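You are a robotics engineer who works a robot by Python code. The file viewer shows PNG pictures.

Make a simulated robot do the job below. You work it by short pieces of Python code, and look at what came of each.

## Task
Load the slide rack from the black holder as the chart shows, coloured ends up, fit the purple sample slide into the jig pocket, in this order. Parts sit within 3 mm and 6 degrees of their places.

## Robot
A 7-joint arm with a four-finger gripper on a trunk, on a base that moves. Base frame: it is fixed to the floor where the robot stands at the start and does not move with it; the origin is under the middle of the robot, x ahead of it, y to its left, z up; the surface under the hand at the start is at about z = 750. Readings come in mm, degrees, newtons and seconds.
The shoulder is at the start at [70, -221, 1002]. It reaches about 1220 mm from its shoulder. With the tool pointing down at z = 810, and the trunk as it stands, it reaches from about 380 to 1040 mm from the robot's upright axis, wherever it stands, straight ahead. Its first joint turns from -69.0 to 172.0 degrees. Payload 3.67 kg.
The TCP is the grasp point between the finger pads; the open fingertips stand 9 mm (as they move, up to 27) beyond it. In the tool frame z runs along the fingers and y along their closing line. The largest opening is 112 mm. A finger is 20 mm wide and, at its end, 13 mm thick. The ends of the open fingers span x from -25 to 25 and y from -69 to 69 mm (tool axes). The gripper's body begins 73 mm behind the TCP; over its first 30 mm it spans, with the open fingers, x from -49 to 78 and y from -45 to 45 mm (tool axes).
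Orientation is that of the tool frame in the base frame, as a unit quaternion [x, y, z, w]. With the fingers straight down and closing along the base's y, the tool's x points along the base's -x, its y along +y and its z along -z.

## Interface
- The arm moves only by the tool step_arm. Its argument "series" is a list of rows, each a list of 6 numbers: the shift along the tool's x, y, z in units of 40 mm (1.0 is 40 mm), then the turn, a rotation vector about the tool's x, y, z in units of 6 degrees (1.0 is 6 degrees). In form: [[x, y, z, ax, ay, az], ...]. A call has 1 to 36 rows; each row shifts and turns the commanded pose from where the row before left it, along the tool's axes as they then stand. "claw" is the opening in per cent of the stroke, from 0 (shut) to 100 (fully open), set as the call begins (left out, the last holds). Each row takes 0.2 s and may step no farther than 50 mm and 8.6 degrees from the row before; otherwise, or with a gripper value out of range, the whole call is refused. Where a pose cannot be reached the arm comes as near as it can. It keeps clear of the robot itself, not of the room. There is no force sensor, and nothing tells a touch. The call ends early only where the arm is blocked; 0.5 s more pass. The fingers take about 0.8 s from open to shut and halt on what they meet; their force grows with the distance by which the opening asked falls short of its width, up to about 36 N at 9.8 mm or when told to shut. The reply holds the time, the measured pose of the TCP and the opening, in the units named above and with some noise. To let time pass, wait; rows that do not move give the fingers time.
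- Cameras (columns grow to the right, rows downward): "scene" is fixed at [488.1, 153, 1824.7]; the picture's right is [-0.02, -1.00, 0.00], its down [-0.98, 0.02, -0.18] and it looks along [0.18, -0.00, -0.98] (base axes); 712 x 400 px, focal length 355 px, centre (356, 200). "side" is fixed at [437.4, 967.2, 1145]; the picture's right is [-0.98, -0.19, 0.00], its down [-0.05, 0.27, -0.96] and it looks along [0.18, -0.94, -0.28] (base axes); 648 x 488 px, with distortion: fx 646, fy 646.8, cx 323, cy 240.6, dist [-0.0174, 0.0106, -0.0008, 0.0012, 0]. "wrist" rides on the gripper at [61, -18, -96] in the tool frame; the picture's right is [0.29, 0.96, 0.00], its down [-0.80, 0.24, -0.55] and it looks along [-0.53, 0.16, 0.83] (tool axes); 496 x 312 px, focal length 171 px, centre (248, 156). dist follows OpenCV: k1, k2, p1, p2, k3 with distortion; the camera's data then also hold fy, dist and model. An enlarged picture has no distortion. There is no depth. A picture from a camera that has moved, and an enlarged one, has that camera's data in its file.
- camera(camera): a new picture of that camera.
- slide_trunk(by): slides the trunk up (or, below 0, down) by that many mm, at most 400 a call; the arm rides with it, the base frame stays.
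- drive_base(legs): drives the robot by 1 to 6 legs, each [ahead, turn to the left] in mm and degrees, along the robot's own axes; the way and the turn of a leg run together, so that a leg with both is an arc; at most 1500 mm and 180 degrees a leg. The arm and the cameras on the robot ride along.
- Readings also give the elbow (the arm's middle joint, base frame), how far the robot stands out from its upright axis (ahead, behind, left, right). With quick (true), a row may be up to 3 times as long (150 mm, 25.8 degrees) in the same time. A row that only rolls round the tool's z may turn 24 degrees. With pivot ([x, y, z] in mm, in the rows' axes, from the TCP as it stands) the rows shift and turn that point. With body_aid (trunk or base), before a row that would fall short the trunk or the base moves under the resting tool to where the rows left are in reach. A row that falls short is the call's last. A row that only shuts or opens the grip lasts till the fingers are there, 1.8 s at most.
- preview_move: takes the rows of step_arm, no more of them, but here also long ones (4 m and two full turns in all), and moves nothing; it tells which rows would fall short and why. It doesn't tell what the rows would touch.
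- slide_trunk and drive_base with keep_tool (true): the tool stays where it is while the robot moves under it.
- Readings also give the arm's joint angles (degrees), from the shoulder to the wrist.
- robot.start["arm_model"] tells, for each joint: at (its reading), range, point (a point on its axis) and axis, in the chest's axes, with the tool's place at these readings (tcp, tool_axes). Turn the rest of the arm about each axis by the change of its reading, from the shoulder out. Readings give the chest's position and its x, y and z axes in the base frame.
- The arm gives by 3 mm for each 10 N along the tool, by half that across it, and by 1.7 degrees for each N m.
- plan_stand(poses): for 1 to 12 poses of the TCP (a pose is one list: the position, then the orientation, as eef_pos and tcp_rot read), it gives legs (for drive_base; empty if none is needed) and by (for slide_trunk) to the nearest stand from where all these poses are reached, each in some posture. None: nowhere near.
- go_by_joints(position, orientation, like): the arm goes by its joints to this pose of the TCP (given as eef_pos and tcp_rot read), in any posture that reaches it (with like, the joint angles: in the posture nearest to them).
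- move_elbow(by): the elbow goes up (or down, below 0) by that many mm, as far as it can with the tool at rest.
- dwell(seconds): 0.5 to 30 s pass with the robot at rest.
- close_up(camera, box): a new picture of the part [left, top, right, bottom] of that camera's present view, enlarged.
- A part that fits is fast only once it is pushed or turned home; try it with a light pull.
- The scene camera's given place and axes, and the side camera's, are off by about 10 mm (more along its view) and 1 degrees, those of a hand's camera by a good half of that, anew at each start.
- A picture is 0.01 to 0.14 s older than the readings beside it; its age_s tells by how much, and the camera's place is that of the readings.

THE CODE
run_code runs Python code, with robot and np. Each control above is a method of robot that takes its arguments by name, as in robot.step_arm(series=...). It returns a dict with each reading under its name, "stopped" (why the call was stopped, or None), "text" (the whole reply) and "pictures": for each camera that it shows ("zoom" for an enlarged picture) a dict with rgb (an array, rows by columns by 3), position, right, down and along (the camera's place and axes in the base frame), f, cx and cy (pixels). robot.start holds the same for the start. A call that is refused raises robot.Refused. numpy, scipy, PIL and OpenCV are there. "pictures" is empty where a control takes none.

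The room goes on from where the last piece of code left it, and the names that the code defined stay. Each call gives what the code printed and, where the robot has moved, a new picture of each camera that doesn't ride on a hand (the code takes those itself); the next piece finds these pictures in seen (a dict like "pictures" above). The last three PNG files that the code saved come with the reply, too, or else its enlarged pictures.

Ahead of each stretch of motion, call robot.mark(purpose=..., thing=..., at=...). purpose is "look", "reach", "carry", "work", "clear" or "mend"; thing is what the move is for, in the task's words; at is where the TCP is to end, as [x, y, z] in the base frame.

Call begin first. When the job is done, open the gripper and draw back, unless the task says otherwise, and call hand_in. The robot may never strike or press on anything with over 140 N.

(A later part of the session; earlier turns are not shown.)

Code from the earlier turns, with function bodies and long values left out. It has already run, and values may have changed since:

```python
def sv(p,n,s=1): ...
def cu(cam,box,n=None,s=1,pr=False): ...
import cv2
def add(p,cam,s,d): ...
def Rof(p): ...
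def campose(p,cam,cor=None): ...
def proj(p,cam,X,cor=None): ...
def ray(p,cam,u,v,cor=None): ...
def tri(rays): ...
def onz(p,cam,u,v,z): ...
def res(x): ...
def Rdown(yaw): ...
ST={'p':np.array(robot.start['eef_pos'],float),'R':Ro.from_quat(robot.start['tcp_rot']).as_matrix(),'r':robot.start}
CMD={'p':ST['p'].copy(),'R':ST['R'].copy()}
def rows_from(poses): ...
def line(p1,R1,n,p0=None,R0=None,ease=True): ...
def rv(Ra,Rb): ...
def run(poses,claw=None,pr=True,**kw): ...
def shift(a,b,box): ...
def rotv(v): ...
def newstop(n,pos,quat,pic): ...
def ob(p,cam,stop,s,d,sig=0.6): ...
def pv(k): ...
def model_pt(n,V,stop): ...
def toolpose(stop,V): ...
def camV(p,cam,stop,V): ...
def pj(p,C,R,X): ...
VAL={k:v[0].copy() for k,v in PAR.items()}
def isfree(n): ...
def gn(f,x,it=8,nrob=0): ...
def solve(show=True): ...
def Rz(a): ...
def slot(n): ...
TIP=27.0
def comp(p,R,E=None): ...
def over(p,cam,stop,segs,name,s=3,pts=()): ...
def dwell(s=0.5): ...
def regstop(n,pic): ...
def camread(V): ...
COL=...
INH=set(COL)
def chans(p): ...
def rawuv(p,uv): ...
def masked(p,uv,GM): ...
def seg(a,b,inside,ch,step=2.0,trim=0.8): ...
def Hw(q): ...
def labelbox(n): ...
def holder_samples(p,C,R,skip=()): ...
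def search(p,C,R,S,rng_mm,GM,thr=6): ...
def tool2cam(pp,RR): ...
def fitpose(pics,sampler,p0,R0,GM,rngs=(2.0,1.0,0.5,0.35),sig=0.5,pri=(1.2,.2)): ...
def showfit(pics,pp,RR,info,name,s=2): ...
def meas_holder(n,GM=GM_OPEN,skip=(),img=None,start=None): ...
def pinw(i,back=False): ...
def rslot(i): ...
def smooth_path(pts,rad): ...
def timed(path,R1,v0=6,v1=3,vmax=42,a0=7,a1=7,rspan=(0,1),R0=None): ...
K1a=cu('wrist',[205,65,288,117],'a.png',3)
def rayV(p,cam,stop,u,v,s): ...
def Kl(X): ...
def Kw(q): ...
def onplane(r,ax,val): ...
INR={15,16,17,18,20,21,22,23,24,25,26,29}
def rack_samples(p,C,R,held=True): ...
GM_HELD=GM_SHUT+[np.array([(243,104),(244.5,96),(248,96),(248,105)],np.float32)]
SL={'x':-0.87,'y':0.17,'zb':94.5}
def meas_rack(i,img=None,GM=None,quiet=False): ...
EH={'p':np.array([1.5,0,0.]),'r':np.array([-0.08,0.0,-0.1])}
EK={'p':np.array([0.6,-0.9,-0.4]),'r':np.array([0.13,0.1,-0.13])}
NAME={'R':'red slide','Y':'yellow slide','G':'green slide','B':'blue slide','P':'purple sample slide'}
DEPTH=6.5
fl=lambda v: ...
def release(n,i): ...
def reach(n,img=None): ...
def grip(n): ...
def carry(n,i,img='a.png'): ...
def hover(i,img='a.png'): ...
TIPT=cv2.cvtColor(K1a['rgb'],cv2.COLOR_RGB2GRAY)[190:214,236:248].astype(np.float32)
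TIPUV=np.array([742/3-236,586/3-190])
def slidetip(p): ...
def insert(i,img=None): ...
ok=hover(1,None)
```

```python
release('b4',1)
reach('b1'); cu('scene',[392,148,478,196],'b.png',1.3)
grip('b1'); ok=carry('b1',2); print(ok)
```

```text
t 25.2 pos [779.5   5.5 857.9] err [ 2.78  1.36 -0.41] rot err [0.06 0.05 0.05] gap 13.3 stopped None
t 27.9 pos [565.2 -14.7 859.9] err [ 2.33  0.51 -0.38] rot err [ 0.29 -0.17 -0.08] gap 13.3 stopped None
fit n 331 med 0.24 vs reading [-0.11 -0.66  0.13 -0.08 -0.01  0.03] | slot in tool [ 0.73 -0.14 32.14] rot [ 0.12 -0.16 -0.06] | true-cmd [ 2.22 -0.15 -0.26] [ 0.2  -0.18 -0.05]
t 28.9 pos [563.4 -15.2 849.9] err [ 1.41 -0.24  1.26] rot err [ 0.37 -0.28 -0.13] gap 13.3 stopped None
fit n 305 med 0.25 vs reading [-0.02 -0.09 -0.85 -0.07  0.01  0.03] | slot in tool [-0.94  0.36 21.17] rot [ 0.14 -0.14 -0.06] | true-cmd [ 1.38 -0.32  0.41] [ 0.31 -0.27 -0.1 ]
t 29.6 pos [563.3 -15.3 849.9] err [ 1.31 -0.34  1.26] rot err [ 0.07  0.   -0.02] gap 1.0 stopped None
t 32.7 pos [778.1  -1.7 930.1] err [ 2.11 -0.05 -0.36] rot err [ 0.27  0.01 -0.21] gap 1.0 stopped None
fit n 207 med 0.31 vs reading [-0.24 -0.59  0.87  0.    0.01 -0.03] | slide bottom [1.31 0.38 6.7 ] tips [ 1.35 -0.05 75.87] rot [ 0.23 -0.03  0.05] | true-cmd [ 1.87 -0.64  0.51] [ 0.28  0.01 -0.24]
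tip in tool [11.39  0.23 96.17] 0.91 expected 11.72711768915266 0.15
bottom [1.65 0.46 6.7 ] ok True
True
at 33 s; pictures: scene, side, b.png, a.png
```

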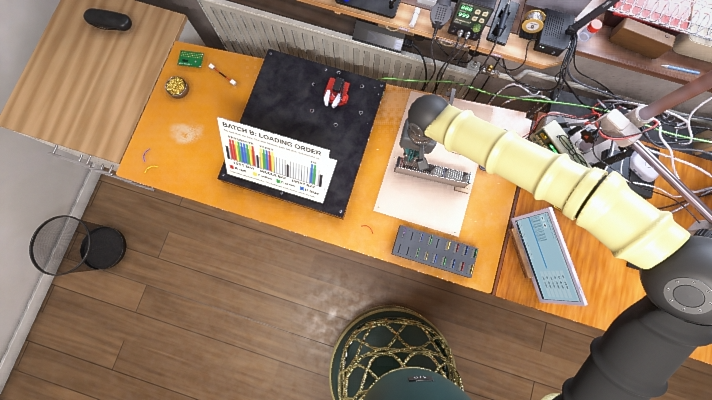

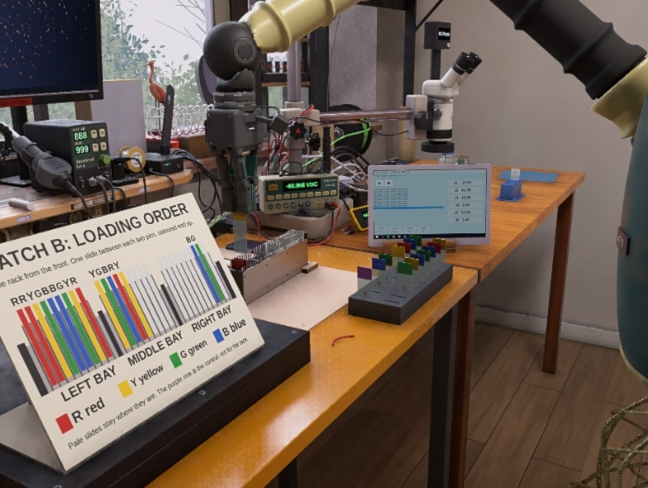

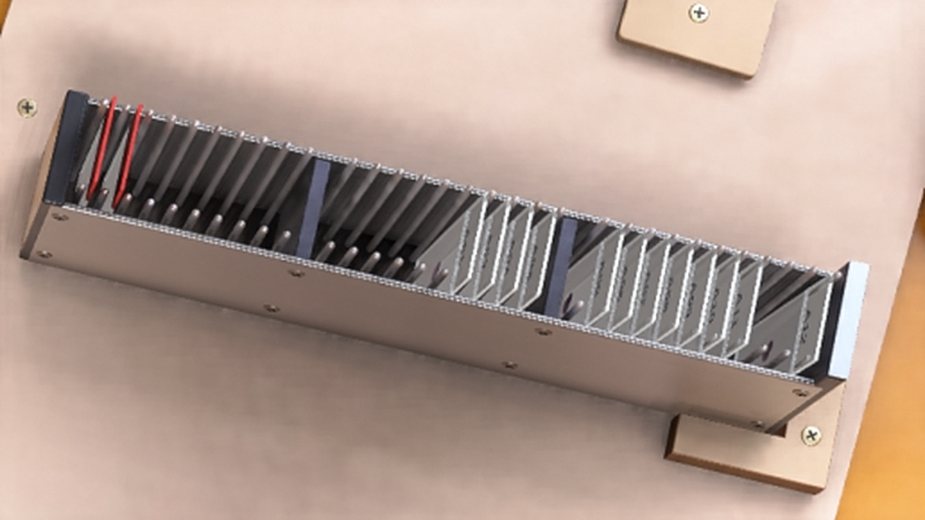

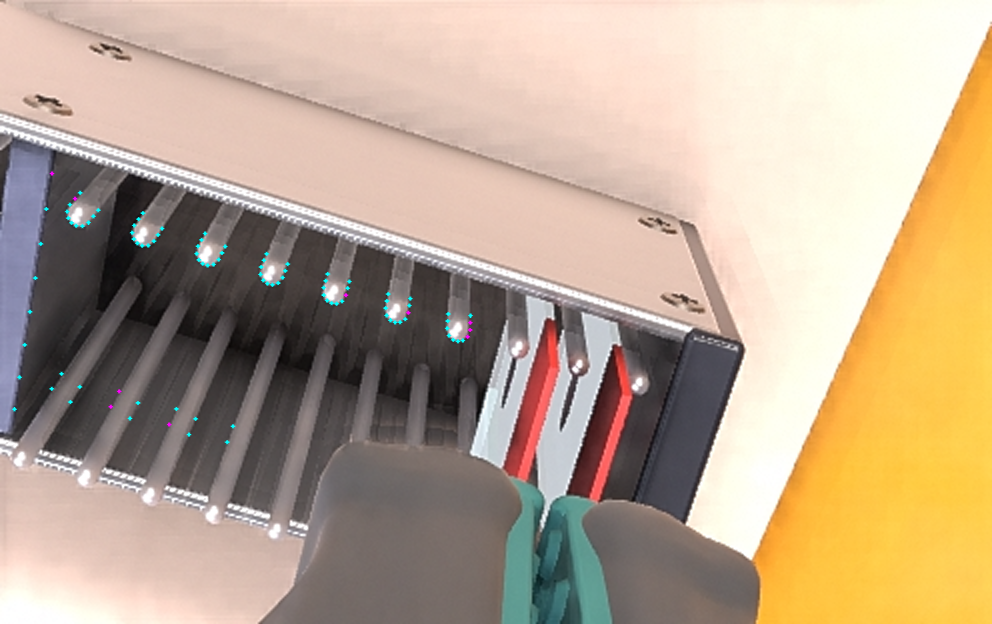

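```python
EB={'p':np.array([1.7,-0.15,-0.3])}
def insert(i,img=None):
    pp,RR=ST['tp'],ST['tR']; Rk=Rz(VAL['K'][3]); loc=np.array([SL['x'],SL['y'],SL['zb']]); e=pp-CMD['p']
    R1=rotv(0.5*rv(Rdown(VAL['K'][3]),RR))@CMD['R']; R2=R1@CMD['R'].T@RR
    b=Kl(pp+R2@loc)-Kl(rslot(i)); tz=Kl(pp+R2@[0,0,27])[2]
    e1=0.55*e+0.45*(EK['p']+EB['p'])/2; e2=0.35*e+0.65*EB['p']; D=tz-3.1+(e2-e)[2]
    p0=CMD['p'].copy(); dl=Rk@[-b[0],-b[1],0]-(e1-e)*[1,1,0]; dd=-(e2-e1)*[1,1,0]
    zs=[1.5,5,11,19,30,44,56,D-7,D-2,D]
    run([(p0+dl+dd*z/D-[0,0,z],R1) for z in zs])
    pp,RR,b=meas_rack(i,img); t=Kl(pp+RR@[SL['x'],0,27])-Kl(rslot(i))
    if ST['info']['n']>30: EB['p']=0.6*EB['p']+0.4*(pp-CMD['p'])
    return abs(t[1])<2.0 and 1.0<t[2]<5.5 and 0.6<ST['r']['finger_gap']<2.0
SEQ=[('f1',0),('b4',1),('b1',2),('f2',3),('b2',4),('f4',5),('b3',6),('f3',7),('b6',8),('b5',10),('f5',11),('f6',12),('f7',13),('f8',14),('b7',27),('b8',28)]
print(''.join(COL[n] for n,_ in SEQ))
def cycle(k):
    n,i=SEQ[k]; assert insert(i); release(n,i)
    n,i=SEQ[k+1]; reach(n); cu('scene',[392,148,478,196],'b.png',1.3)
    grip(n); ok=carry(n,i); print('READY',ok)
cycle(2)
```

```text
RRYGBBGYRYGBRYBG
t 35.2 pos [775.7  -2.8 857.4] err [ 1.29 -1.01 -0.82] rot err [ 0.39 -0.01 -0.18] gap 1.0 stopped None
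fit n 50 med 0.25 vs reading [ 0.54  0.63  0.29  0.   -0.   -0.01] | slide bottom [  0.05   0.16 -66.58] tips [ 0.09 -0.35  2.59] rot [ 0.23 -0.03  0.08] | true-cmd [ 1.82 -0.38 -0.53] [ 0.39 -0.01 -0.19]
t 35.7 pos [775.9  -3.2 857.2] err [ 1.49 -1.41 -1.02] rot err [0.28 0.01 0.17] gap 13.0 stopped None
t 38.8 pos [513.6 -25.2 858.5] err [ 2.45 -0.02 -1.38] rot err [0.32 0.09 0.21] gap 13.0 stopped None
fit n 324 med 0.26 vs reading [-0.07  0.25  0.45 -0.11 -0.1  -0.13] | slot in tool [ 0.68 -0.65 31.07] rot [0.04 0.11 0.12] | true-cmd [ 2.38  0.23 -0.93] [ 0.21 -0.02  0.08]
t 39.7 pos [511.7 -24.3 847.1] err [ 1.68  1.19 -2.21] rot err [ 0.24  0.18 -0.05] gap 13.0 stopped None
fit n 279 med 0.27 vs reading [ 0.47 -0.61  1.1  -0.01 -0.13 -0.23] | slot in tool [-0.6  -0.25 20.32] rot [ 0.02  0.09 -0.32] | true-cmd [ 2.15  0.57 -1.11] [ 0.22  0.04 -0.28]
t 40.3 pos [512.4 -23.9 848.7] err [ 2.38  1.59 -0.61] rot err [ 0.24  0.18 -0.05] gap 1.5 stopped None
t 43.7 pos [776.2  -7.4 928.9] err [ 2.22  0.33 -0.36] rot err [ 0.01 -0.07  0.17] gap 1.5 stopped None
fit n 189 med 0.32 vs reading [-0.84 -0.74 -0.18  0.01  0.01 -0.02] | slide bottom [ 0.35 -0.05  5.3 ] tips [ 0.21 -0.09 73.62] rot [-0.12 -0.09  0.42] | true-cmd [ 1.39 -0.4  -0.53] [ 0.02 -0.07  0.15]
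tip in tool [11.98  0.27 95.32] 0.98 expected 12.069231631484701 0.15
bottom [0.44 0.06 5.3 ] ok True
READY True
at 44 s; pictures: scene, side, b.png, a.png
```

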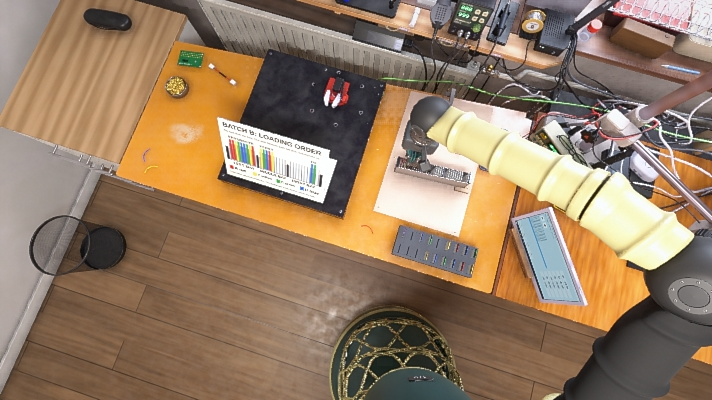

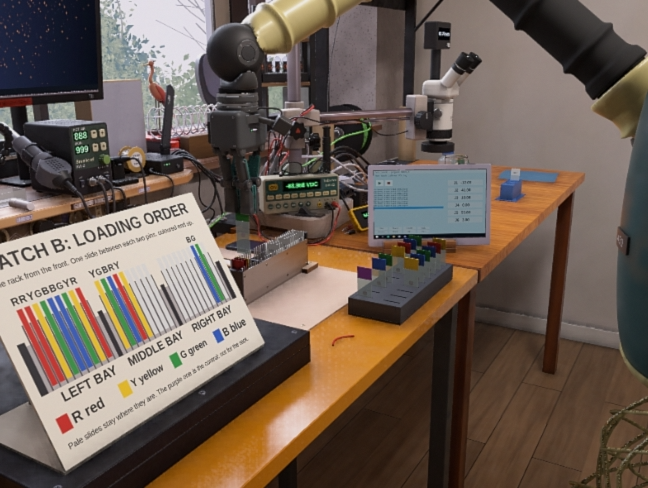

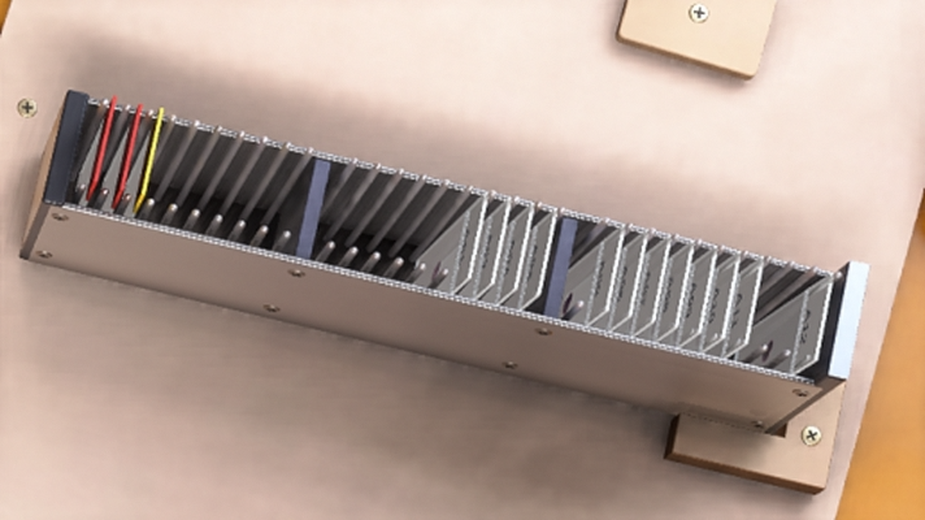

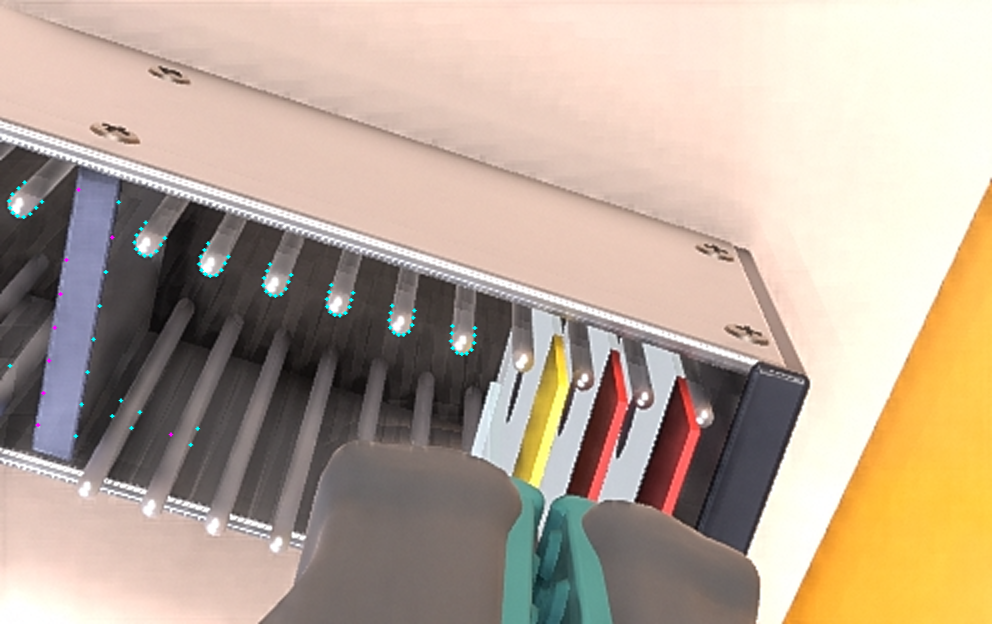

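```python
cycle(3)
```

```text
t 46.2 pos [775.2  -7.  858.3] err [ 1.82  0.88 -0.34] rot err [-0.05 -0.12  0.38] gap 1.5 stopped None
fit n 50 med 0.22 vs reading [-0.37 -0.89  0.35 -0.    0.   -0.  ] | slide bottom [ -0.12   0.15 -64.77] tips [-0.28  0.    3.55] rot [-0.13 -0.1   0.43] | true-cmd [ 1.46 -0.01  0.01] [-0.05 -0.12  0.37]
t 46.7 pos [776.1  -6.6 858.6] err [ 2.72  1.28 -0.04] rot err [-0.05 -0.12 -0.21] gap 12.5 stopped None
t 49.5 pos [557.4 -39.3 860. ] err [ 3.    0.77 -0.43] rot err [0.32 0.04 0.25] gap 12.5 stopped None
fit n 357 med 0.21 vs reading [-0.4   0.3   0.16 -0.13 -0.01 -0.1 ] | slot in tool [ 0.44 -1.05 32.28] rot [0.   0.09 0.28] | true-cmd [ 2.61  1.07 -0.27] [0.19 0.03 0.15]
t 50.5 pos [554.9 -39.8 847.1] err [ 1.52  1.05 -1.55] rot err [ 0.21  0.12 -0.03] gap 12.5 stopped None
fit n 328 med 0.25 vs reading [-0.15 -0.51  1.36 -0.04 -0.01 -0.09] | slot in tool [-1.27  0.91 20.57] rot [-0.02  0.1  -0.18] | true-cmd [ 1.37  0.54 -0.2 ] [ 0.17  0.11 -0.12]
t 51.0 pos [554.3 -40.  849.5] err [0.74 0.3  0.85] rot err [ 0.23  0.23 -0.03] gap 1.3 stopped None
t 54.3 pos [773.8 -13.1 929.6] err [ 2.24  0.66 -0.26] rot err [-0.02  0.   -0.25] gap 1.3 stopped None
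fit n 179 med 0.28 vs reading [-0.14 -1.25  0.12 -0.    0.   -0.01] | slide bottom [ 0.84 -0.14  6.05] tips [ 0.82 -0.15 74.62] rot [-0.12  0.02 -0.15] | true-cmd [ 2.1  -0.59 -0.14] [-0.03  0.01 -0.25]
tip in tool [11.19  0.27 95.57] 0.97 expected 11.396480979041012 0.15
bottom [ 1.05 -0.02  6.05] ok True
READY True
at 54 s; pictures: scene, side, b.png, a.png
```

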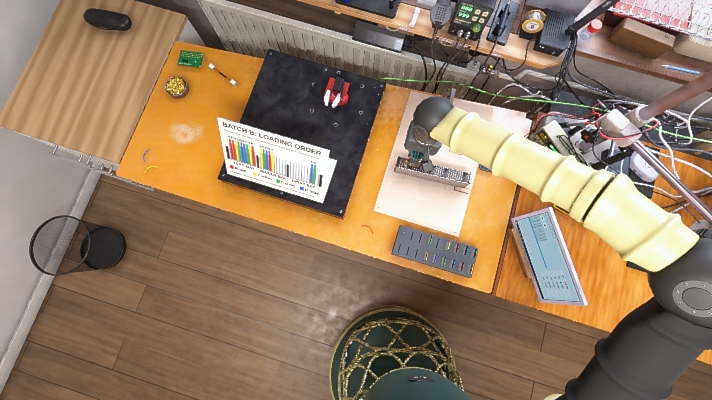

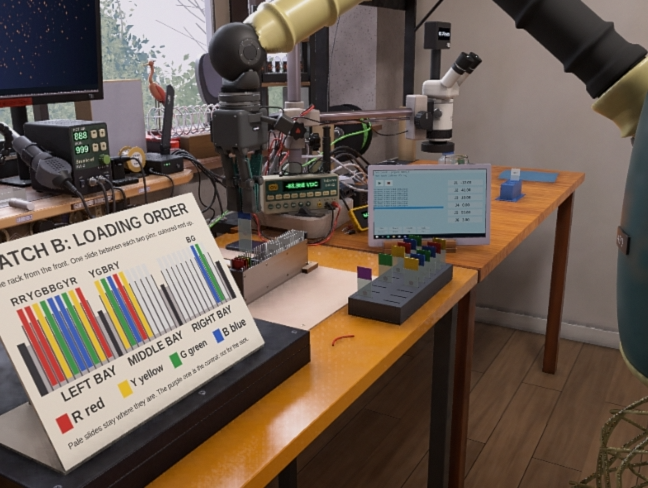

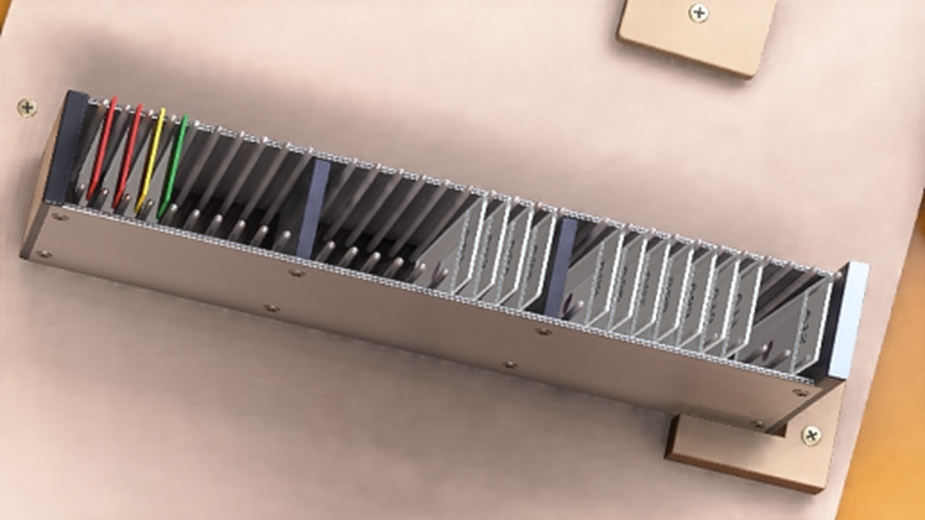

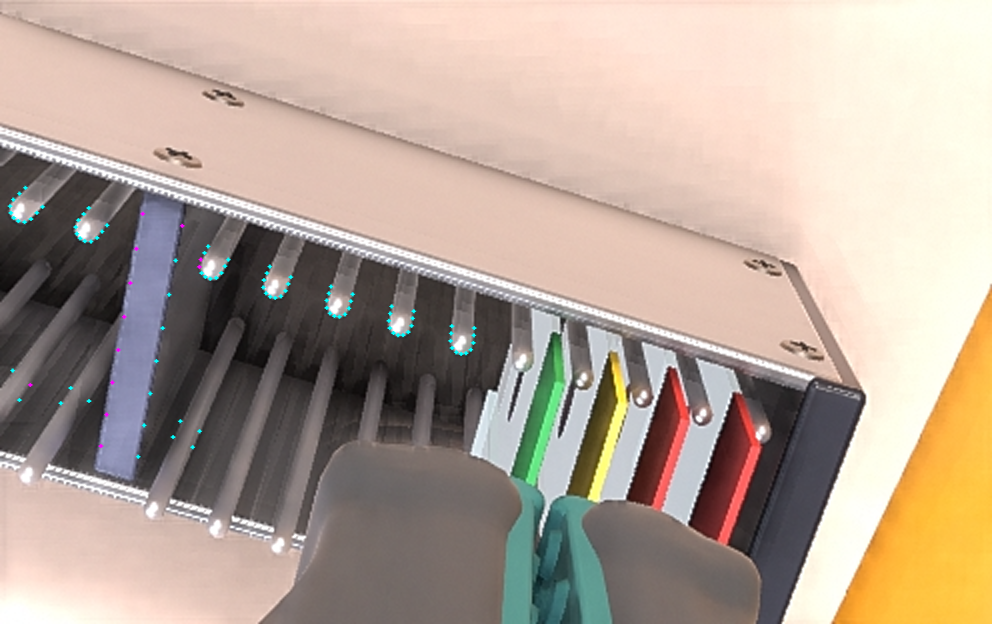

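```python
RACKDIV=[-63.8,-133.8]
def grip(n):
    pp,RR=ST['tp'],ST['tR']; g=slot(n)+Rz(VAL['H'][3])@[VAL['Hd'][6],0,0]+[0,0,TIP-DEPTH]; Rg=Rdown(VAL['H'][3])
    e=pp-CMD['p']; d=g-pp+0.6*(e-EH['p']); R1=rotv(0.5*rv(Rg,RR))@CMD['R']; p0=CMD['p'].copy()
    run([(p0+d*[1,1,.3],R1),(p0+d*[1,1,.8],R1),(p0+d,R1),(p0+d,R1)])
    pp,RR=meas_holder(n); s=RR.T@(slot(n)-pp); sb=RR.T@(slot(n)-[0,0,62]-pp)
    assert abs(sb[1])<1.3 and abs(s[0])<2.5 and 18.3<s[2]<22.3,(s,sb)
    dy=0.6*sb[1] if abs(sb[1])>0.45 else 0
    EH['p']=0.6*EH['p']+0.4*(pp-CMD['p']); EH['r']=0.6*EH['r']+0.4*rv(RR,CMD['R'])
    r=run([(CMD['p']+CMD['R']@[0,dy,0],CMD['R'])],claw=0); assert 0.4<r['finger_gap']<2.2,r['finger_gap']
    INH.discard(n); SL['zb']=s[2]+75; SL['x']=s[0]-VAL['Hd'][6]; SL['y']=0.2
cycle(4)
```

```text
t 56.8 pos [771.9 -13.1 856.5] err [ 1.06  0.75 -1.9 ] rot err [-0.07  0.13  0.15] gap 1.3 stopped None
fit n 23 med 0.2 vs reading [-0.26 -0.83  0.98 -0.    0.   -0.  ] | slide bottom [ -1.2   -0.16 -66.19] tips [-1.08 -0.27  2.38] rot [-0.1   0.13  0.32] | true-cmd [ 0.8  -0.08 -0.92] [-0.07  0.13  0.15]
t 57.3 pos [772.2 -13.3 856.4] err [ 1.36  0.55 -2.  ] rot err [-0.07  0.13  0.15] gap 12.8 stopped None
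t 60.3 pos [496.2 -75.1 860.3] err [ 1.52 -0.33  0.04] rot err [-0.02  0.16  0.12] gap 12.8 stopped None
fit n 291 med 0.23 vs reading [-0.2  -0.14 -0.19 -0.13 -0.09 -0.03] | slot in tool [ 0.03  0.79 32.22] rot [-0.34  0.06  0.21] | true-cmd [ 1.32 -0.47 -0.15] [-0.16  0.07  0.09]
t 61.5 pos [495.6 -73.7 847.5] err [ 1.08  0.77 -1.16] rot err [ 0.28  0.23 -0.23] gap 12.8 stopped None
fit n 262 med 0.23 vs reading [ 0.23  0.06  0.11 -0.05 -0.14 -0.1 ] | slot in tool [-0.7  -0.93 19.72] rot [ 0.21  0.05 -0.3 ] | true-cmd [ 1.31  0.83 -1.05] [ 0.22  0.09 -0.32]
t 62.0 pos [495.9 -73.8 848.9] err [1.59 1.31 0.24] rot err [ 0.28  0.23 -0.23] gap 1.3 stopped None
t 65.6 pos [772.4 -19.7 929.6] err [2.39 0.36 0.61] rot err [ 0.27 -0.03 -0.31] gap 1.3 stopped None
fit n 167 med 0.32 vs reading [-0.58 -0.9   0.67 -0.01  0.   -0.01] | slide bottom [0.06 0.35 7.44] tips [ 0.1  -0.1  75.17] rot [ 0.21 -0.03 -0.15] | true-cmd [ 1.81 -0.54  1.28] [ 0.26 -0.03 -0.31]
tip in tool [11.95  0.07 94.72] 0.91 expected 11.967214453159892 0.2
bottom [0.08 0.22 7.44] ok True
READY True
at 66 s; pictures: scene, side, b.png, a.png
```

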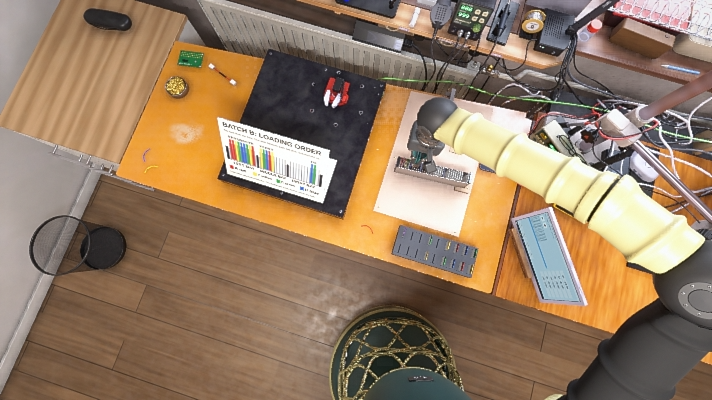

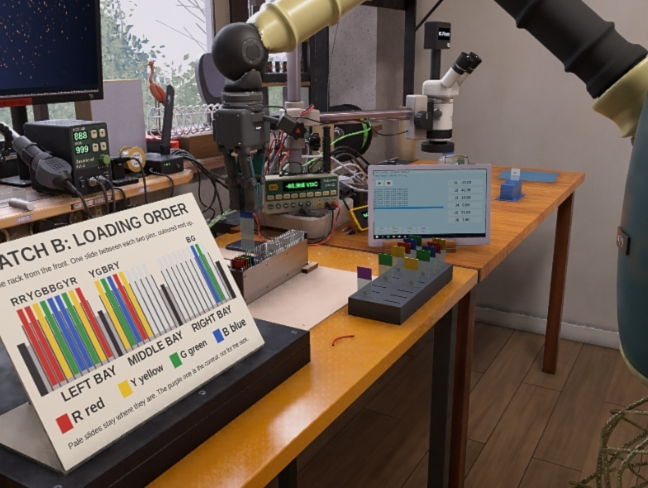

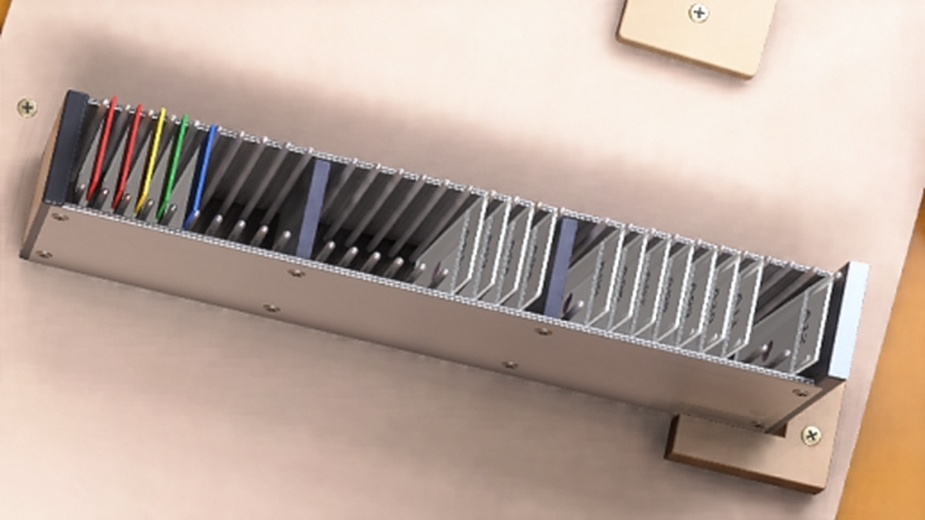

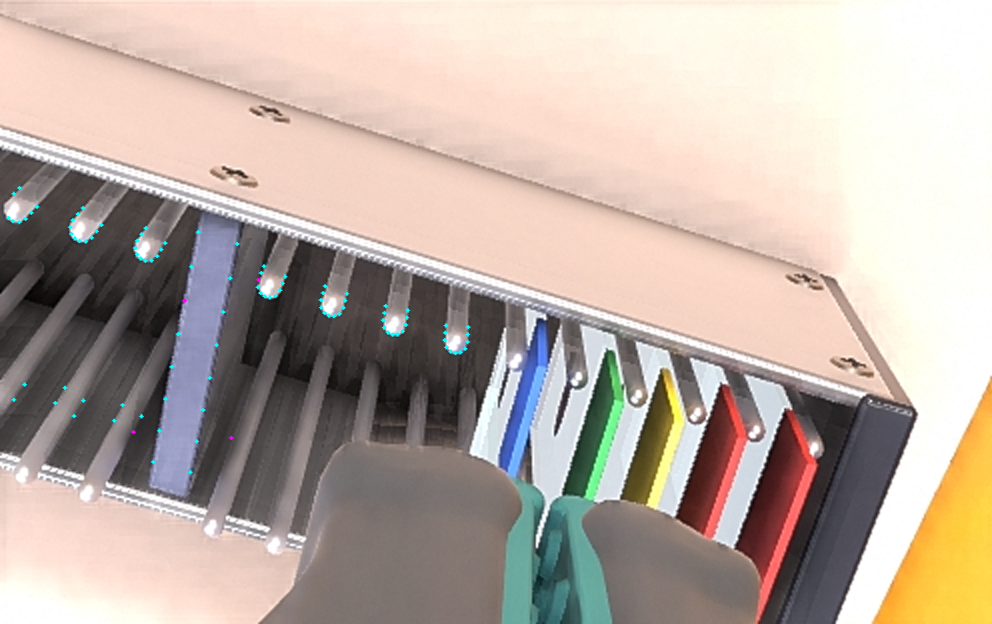

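```python
def meas_rack(i,img=None,GM=None,quiet=False):
    low=CMD['p'][2]<880
    pics=[cu('wrist',b) for b in ([[150,85,233,137],[70,60,153,112],[280,110,363,162]] if low else [[205,65,288,117],[135,45,218,97],[270,80,353,132]])]
    pp,RR,info=fitpose(pics,rack_samples,0.5*(ST['p']+CMD['p']+(EB if low else EK)['p']),ST['R'],GM_HELD if GM is None else GM,rngs=(2.6,1.4,0.7,0.4,0.3),pri=(1.2,.06))
    b=Kl(pp+RR@[SL['x'],SL['y'],SL['zb']])-Kl(rslot(i)); t=Kl(pp+RR@[SL['x'],0,27])-Kl(rslot(i))
    print('fit n',info['n'],'med',info['med'],'vs prior',info['x'][:3],'| slide bottom',b,'tips',t,'rot',rv(RR,Rdown(VAL['K'][3])),'| true-cmd',pp-CMD['p'])
    if img: showfit(pics[:1],pp,RR,info,img,2)
    ST['tp'],ST['tR']=pp,RR; ST['pics']=pics; ST['info']=info
    return pp,RR,b
cycle(5)
```

```text
t 68.0 pos [771.4 -19.  855.8] err [ 1.39  1.32 -2.1 ] rot err [ 0.38 -0.05  0.09] gap 1.3 stopped None
fit n 78 med 0.37 vs prior [0.39 0.35 0.63] | slide bottom [ -0.15   1.43 -65.46] tips [-0.11  1.1   2.27] rot [ 0.22 -0.03  0.32] | true-cmd [ 1.9   0.94 -0.53]
t 68.5 pos [771.5 -19.2 855.9] err [ 1.49  1.12 -2.  ] rot err [ 0.38 -0.05  0.09] gap 12.8 stopped None
t 71.5 pos [547.2 -64.5 858.5] err [ 0.64  0.42 -2.03] rot err [ 0.18 -0.07  0.17] gap 12.8 stopped None
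fit n 391 med 0.25 vs reading [ 0.71 -0.43  0.72  0.    0.01 -0.23] | slot in tool [ 0.11  0.4  31.34] rot [-0.01 -0.11  0.15] | true-cmd [ 1.34 -0.01 -1.31] [ 0.19 -0.07 -0.06]
t 72.5 pos [547.9 -62.9 849.8] err [1.53 1.79 0.51] rot err [ 0.17 -0.13  0.24] gap 12.8 stopped None
fit n 380 med 0.25 vs reading [ 0.33 -0.94 -0.52  0.   -0.01 -0.21] | slot in tool [ 0.06 -0.74 21.4 ] rot [-0.02 -0.12  0.16] | true-cmd [ 1.86  0.84 -0.01] [ 0.17 -0.13  0.03]
t 73.1 pos [547.8 -63.3 849.2] err [ 1.57  1.82 -0.09] rot err [ 0.29 -0.14  0.24] gap 1.3 stopped None
t 76.5 pos [768.8 -24.7 929.3] err [-0.2   1.72 -0.64] rot err [-0.   -0.11 -0.14] gap 1.3 stopped None
fit n 148 med 0.23 vs prior [ 0.43  0.19 -0.69] | slide bottom [-0.66  0.96  4.7 ] tips [-0.82  0.88 74.11] rot [-0.13 -0.1   0.09] | true-cmd [ 1.2   0.79 -0.73]
tip in tool [11.59  0.19 96.4 ] 0.95 expected 12.728410349496079 0.2
bottom [0.48 0.96 4.71] ok True
READY True
at 77 s; pictures: scene, side, b.png, a.png
```

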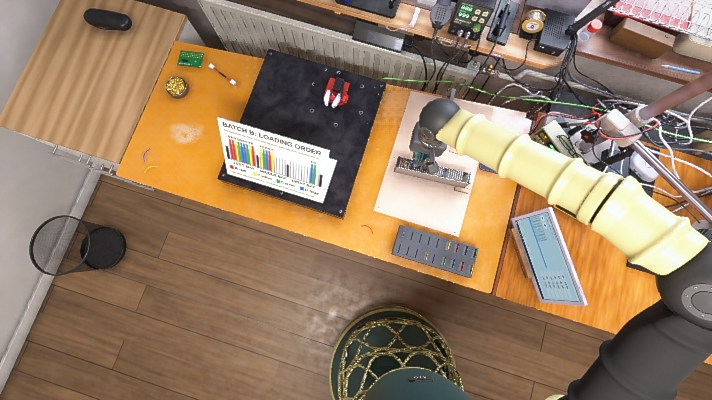

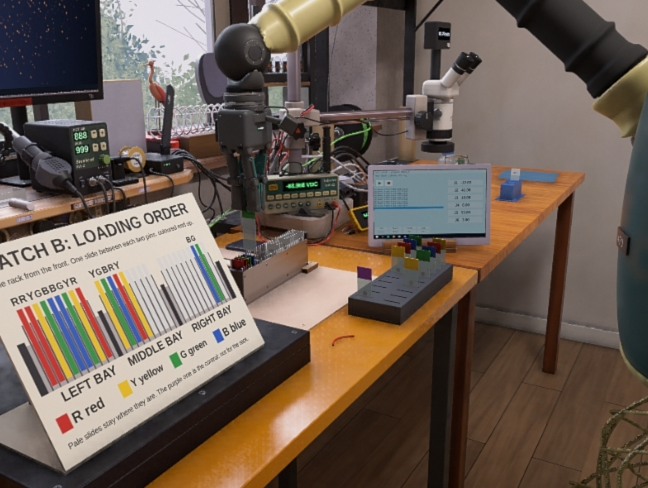

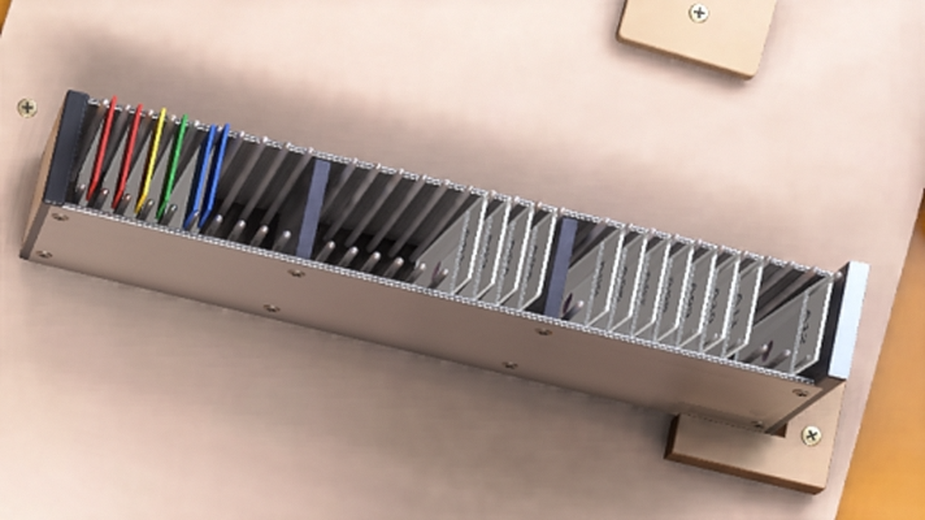

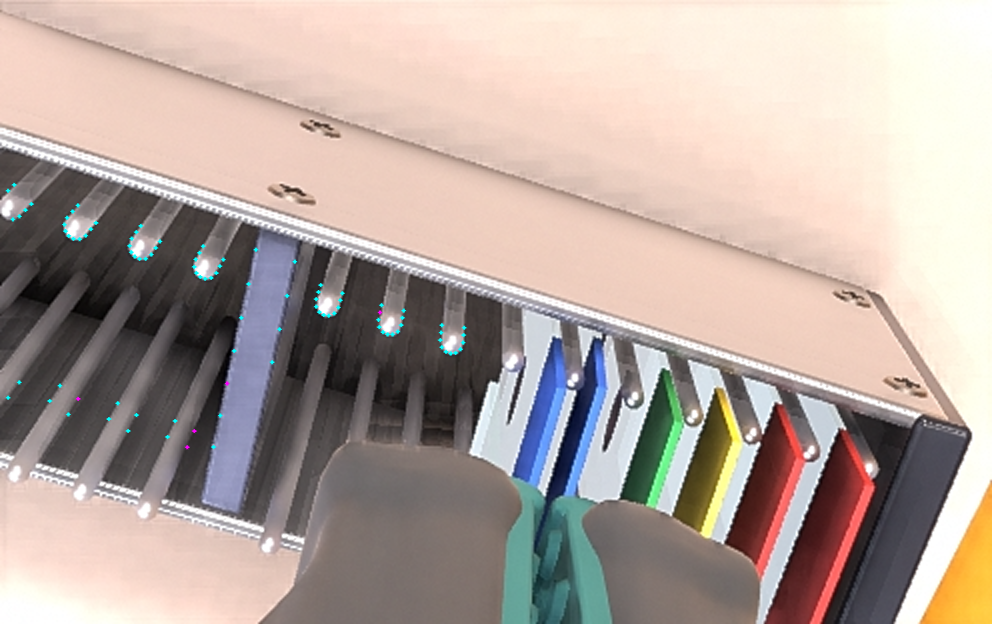

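```python
cycle(6)
```

```text
t 78.9 pos [768.4 -25.5 858. ] err [ 0.37  1.49 -0.69] rot err [-0.06 -0.16 -0.1 ] gap 1.3 stopped None
fit n 67 med 0.29 vs prior [-0.16  0.5   0.51] | slide bottom [ -0.77   0.64 -65.82] tips [-0.93  0.57  3.58] rot [-0.13 -0.1   0.08] | true-cmd [ 0.89  1.4  -0.01]
t 79.4 pos [768.5 -25.9 857.9] err [ 0.47  1.09 -0.79] rot err [-0.06 -0.16 -0.1 ] gap 12.6 stopped None
t 82.5 pos [506.  -49.6 857.7] err [ 3.2   0.97 -2.57] rot err [ 0.06 -0.12  0.13] gap 12.6 stopped None
fit n 324 med 0.25 vs reading [-0.85 -0.37  0.66 -0.13 -0.04 -0.1 ] | slot in tool [ 0.82 -0.16 30.47] rot [-0.26 -0.14  0.15] | true-cmd [ 2.35  0.6  -1.92] [-0.07 -0.17  0.04]
t 83.7 pos [504.3 -51.1 848.1] err [ 2.02 -0.59 -1.28] rot err [-0.07 -0.19  0.21] gap 12.6 stopped None
fit n 278 med 0.26 vs reading [-0.33  1.24  0.45 -0.11 -0.03 -0.11] | slot in tool [-0.38  0.07 20.67] rot [-0.24 -0.12  0.13] | true-cmd [ 1.69  0.65 -0.83] [-0.18 -0.22  0.1 ]
t 84.2 pos [503.7 -49.8 849.9] err [1.42 0.71 0.52] rot err [ 0.3  -0.02  0.23] gap 1.1 stopped None
t 87.6 pos [769.6 -32.4 928.9] err [ 2.43  0.74 -0.96] rot err [ 0.09  0.06 -0.33] gap 1.1 stopped None
fit n 122 med 0.25 vs prior [-0.01 -0.82  0.1 ] | slide bottom [ 0.4  -0.42  5.67] tips [ 0.53 -0.59 74.34] rot [ 0.01  0.11 -0.13] | true-cmd [ 1.94 -0.39 -0.42]
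tip in tool [12.18  0.21 95.67] 0.97 expected 12.283240241748098 0.2
bottom [ 0.5  -0.4   5.67] ok True
READY True
at 88 s; pictures: scene, side, b.png, a.png
```

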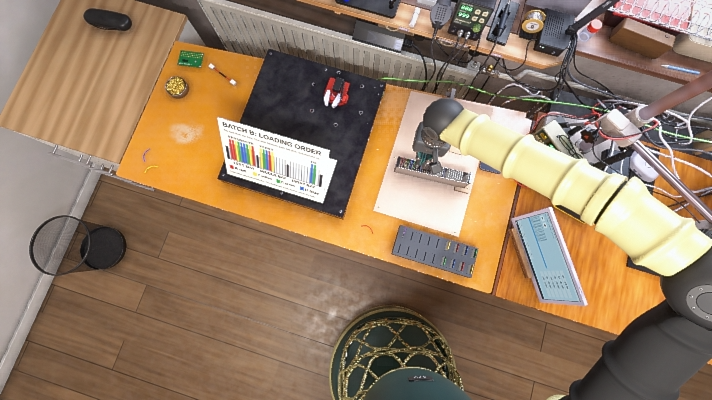

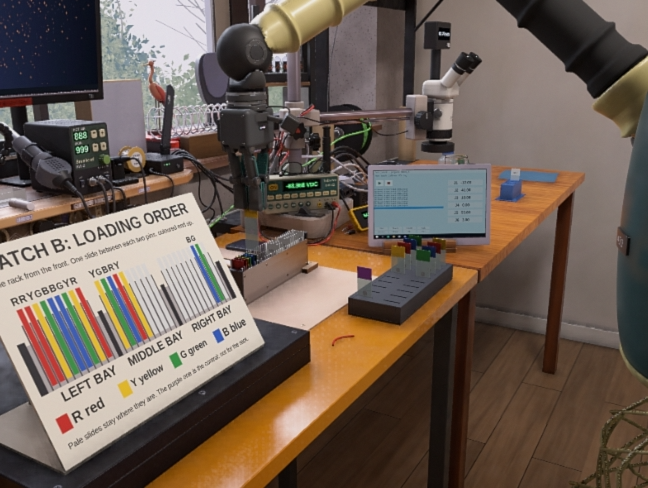

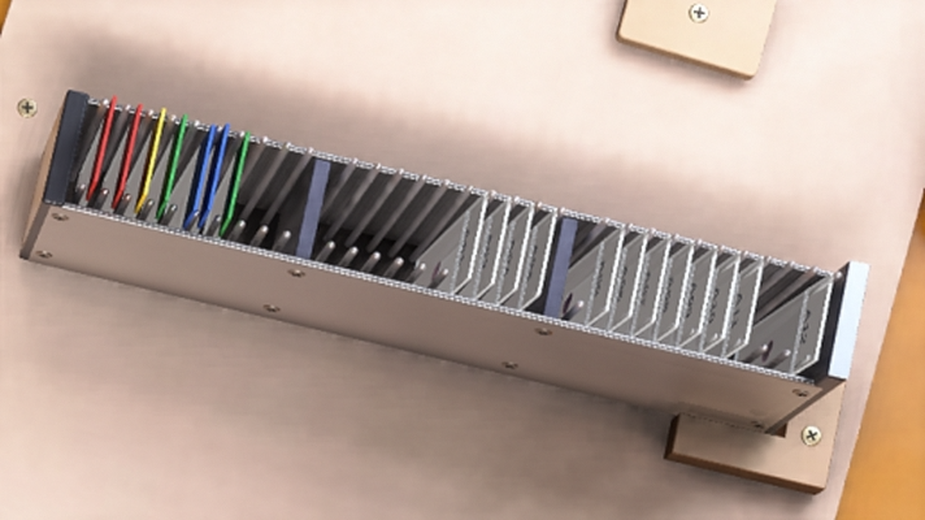

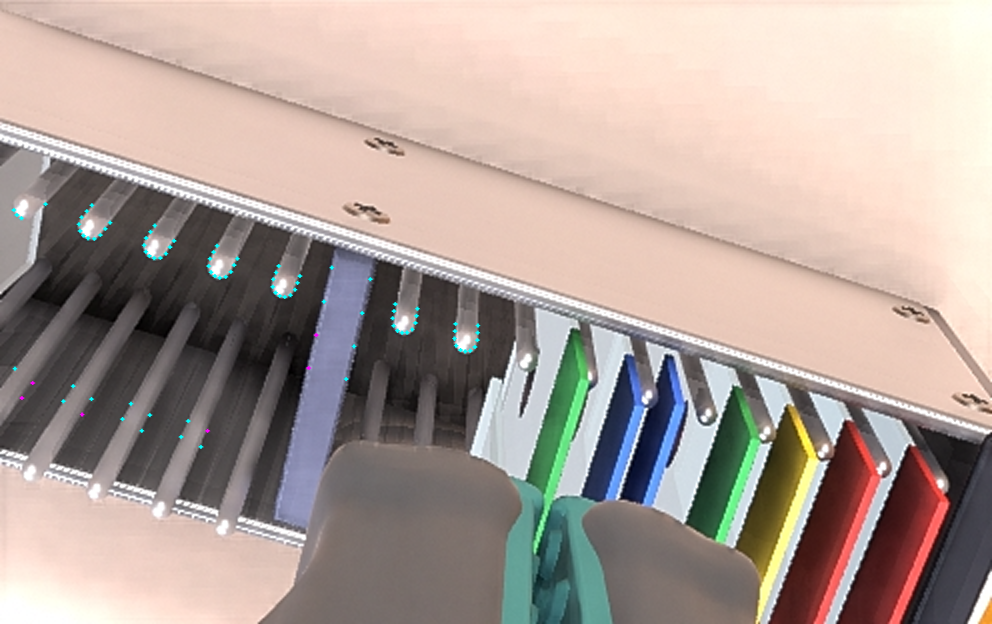

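```python
cycle(7)
```

```text
t 90.1 pos [767.4 -32.8 857.3] err [ 0.35  0.54 -1.19] rot err [ 0.1   0.12 -0.4 ] gap 1.1 stopped None
fit n 49 med 0.23 vs prior [ 0.02 -0.18  0.84] | slide bottom [ -0.8   -0.09 -65.15] tips [-0.66 -0.27  3.52] rot [ 0.01  0.12 -0.14] | true-cmd [0.9  0.46 0.14]
t 90.9 pos [767.7 -33.1 856.9] err [ 0.65  0.24 -1.59] rot err [ 0.1   0.12 -0.4 ] gap 12.7 stopped None
t 93.8 pos [ 523.6 -138.8  860.3] err [ 1.92  0.34 -0.15] rot err [-0.05  0.02 -0.01] gap 12.7 stopped None
fit n 475 med 0.24 vs reading [-0.09  0.36 -1.26  0.04  0.   -0.11] | slot in tool [ 0.09 -0.1  31.15] rot [-0.06  0.13 -0.09] | true-cmd [ 1.83  0.7  -1.41] [-0.02  0.03 -0.11]
t 94.8 pos [ 523.2 -138.8  848.2] err [ 1.82  0.3  -1.09] rot err [-0.08  0.09 -0.05] gap 12.7 stopped None
fit n 441 med 0.23 vs reading [ 0.22  0.45 -0.1  -0.    0.03 -0.07] | slot in tool [-0.01 -0.16 20.22] rot [-0.09  0.16 -0.05] | true-cmd [ 2.04  0.75 -1.19] [-0.08  0.12 -0.12]
t 95.5 pos [ 523.4 -138.6  848.1] err [ 2.02  0.5  -1.19] rot err [ 0.26  0.04 -0.05] gap 1.2 stopped None
t 98.8 pos [768.5 -39.4 929. ] err [ 2.89 -0.25 -0.57] rot err [-0.05 -0.11  0.31] gap 1.2 stopped None
fit n 117 med 0.26 vs prior [0.5  0.76 0.94] | slide bottom [1.08 0.79 6.78] tips [ 0.92  0.71 75.  ] rot [-0.13 -0.1   0.55] | true-cmd [2.8  0.57 0.53]
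tip in tool [11.98 -0.11 95.22] 0.93 expected 12.660716863649771 0.2
bottom [1.77 0.49 6.78] ok True
READY True
at 99 s; pictures: scene, side, b.png, a.png
```

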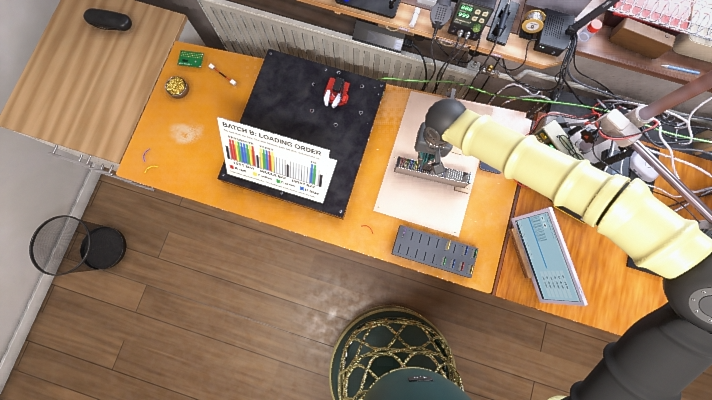

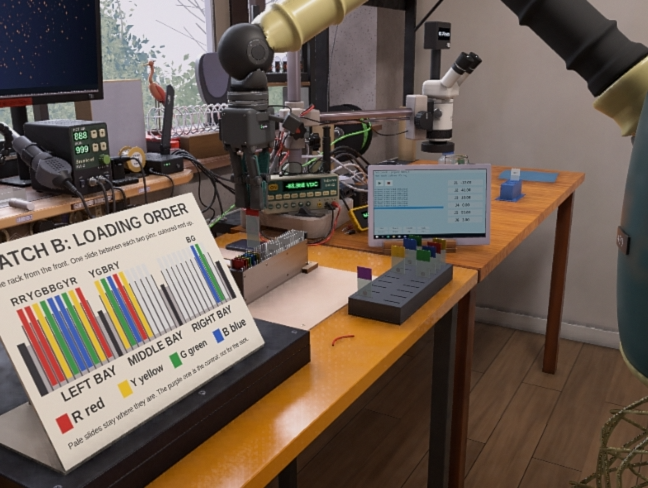

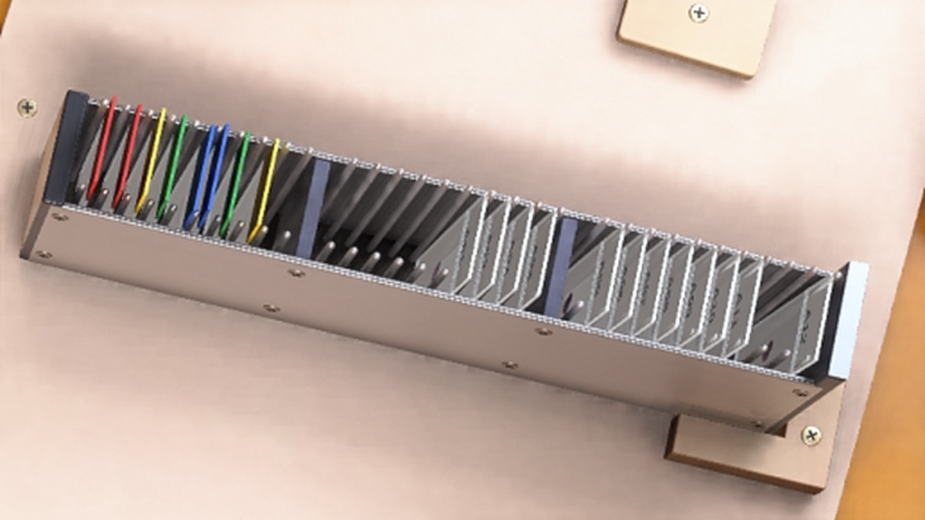

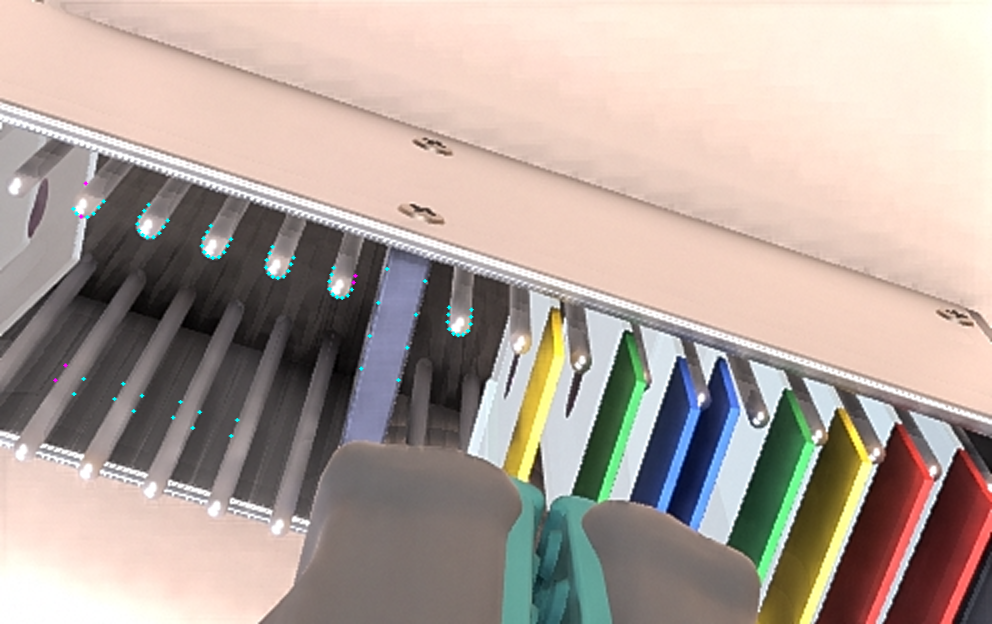

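```python
SCR={k:Kl(VAL['P:'+k]) for k in('st0','st1','st2','st3','sb0','sb1','sb2','sb3')}; print(SCR)
def blob(p,uv,rad):
    g=-chans(p)['dark']; h,w=g.shape; uv=np.array(uv,float)
    for it in range(4):
        if not(rad+2<uv[0]<w-rad-2 and rad*.6+2<uv[1]<h-rad*.6-2): return None
        yy,xx=np.mgrid[0:h,0:w]; m=((xx+.5-uv[0])/rad)**2+((yy+.5-uv[1])/(0.6*rad))**2<1
        v=g[m]; bg=np.median(v); lo=v.min()
        if bg-lo<40: return None
        wt=np.maximum(lo+0.45*(bg-lo)-v,0); uv=np.array([(xx[m]+.5)@wt,(yy[m]+.5)@wt])/wt.sum()
    return uv
C,R=tool2cam(ST['tp'],ST['tR'])
for p in ST['pics']:
    for k,q in SCR.items():
        X=Kw(q); uv=pj(p,C,R,X); z=((X-C)@R)[2]; b=blob(p,uv,3.5*p['f']/z)
        if b is not None:
            d=R@[(b[0]-p['cx'])/p['f'],(b[1]-p['cy'])/p['f'],1]; print(k,b-uv,onplane((C,d),2,q[2])-q)
S=[]
for nm,x,ch,sg in(('outer',-16,'hold',1),('inner',-14.5,'lit',-1)):
    p=ST['pics'][0]; m=search(p,C,R,seg(Kw([x,-20,-16]),Kw([x,-100,-16]),Kw([x+sg*1,-60,-16]),ch,3),0.9,GM_HELD,thr=3)
    print(nm,np.array([onplane((C,R@[(q[0]-p['cx'])/p['f'],(q[1]-p['cy'])/p['f'],1]),2,-16)[0] for _,_,q in m]))
```

```text
{'st0': array([-17.23,   3.54, -23.57]), 'st1': array([-17.26, -63.69, -23.58]), 'st2': array([ -17.25, -133.66,  -23.59]), 'st3': array([ -17.06, -206.2 ,  -23.58]), 'sb0': array([-17.19,   3.53, -63.56]), 'sb1': array([-17.19, -63.72, -63.58]), 'sb2': array([ -17.13, -133.62,  -63.59]), 'sb3': array([ -17.16, -206.04,  -63.57])}
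st1 [0.26 0.02] [-0.01  0.05  0.  ]
sb0 [ 2.1  -0.09] [-0.17  0.49  0.  ]
sb1 [-0.97  0.22] [ 0.11 -0.21  0.  ]
st2 [-0.16  0.54] [ 0.1  -0.02  0.  ]
sb2 [-0.87  0.38] [ 0.13 -0.18  0.  ]
st0 [ 0.73 -0.23] [-0.09  0.13  0.  ]
sb0 [ 2.28 -0.46] [-0.27  0.5   0.  ]
outer [-16.55 -16.54 -16.56 -16.55 -16.52 -16.55 -16.5  -16.51 -16.5  -16.5  -16.48 -16.49 -16.48 -16.46 -16.47 -16.46 -16.44 -16.44 -16.44 -16.46 -16.4  -16.4
 -16.42 -16.36 -16.39 -16.34]
inner [-15.18 -13.73 -14.06 -13.78 -15.16 -14.25 -15.13 -15.1  -15.09 -14.89 -14.69 -14.99 -14.66 -14.69 -14.68 -14.75 -14.69 -14.66 -14.76 -14.64 -14.69 -14.66
 -14.69 -14.76 -14.64]
at 99 s; pictures: none, as the robot has not moved
```

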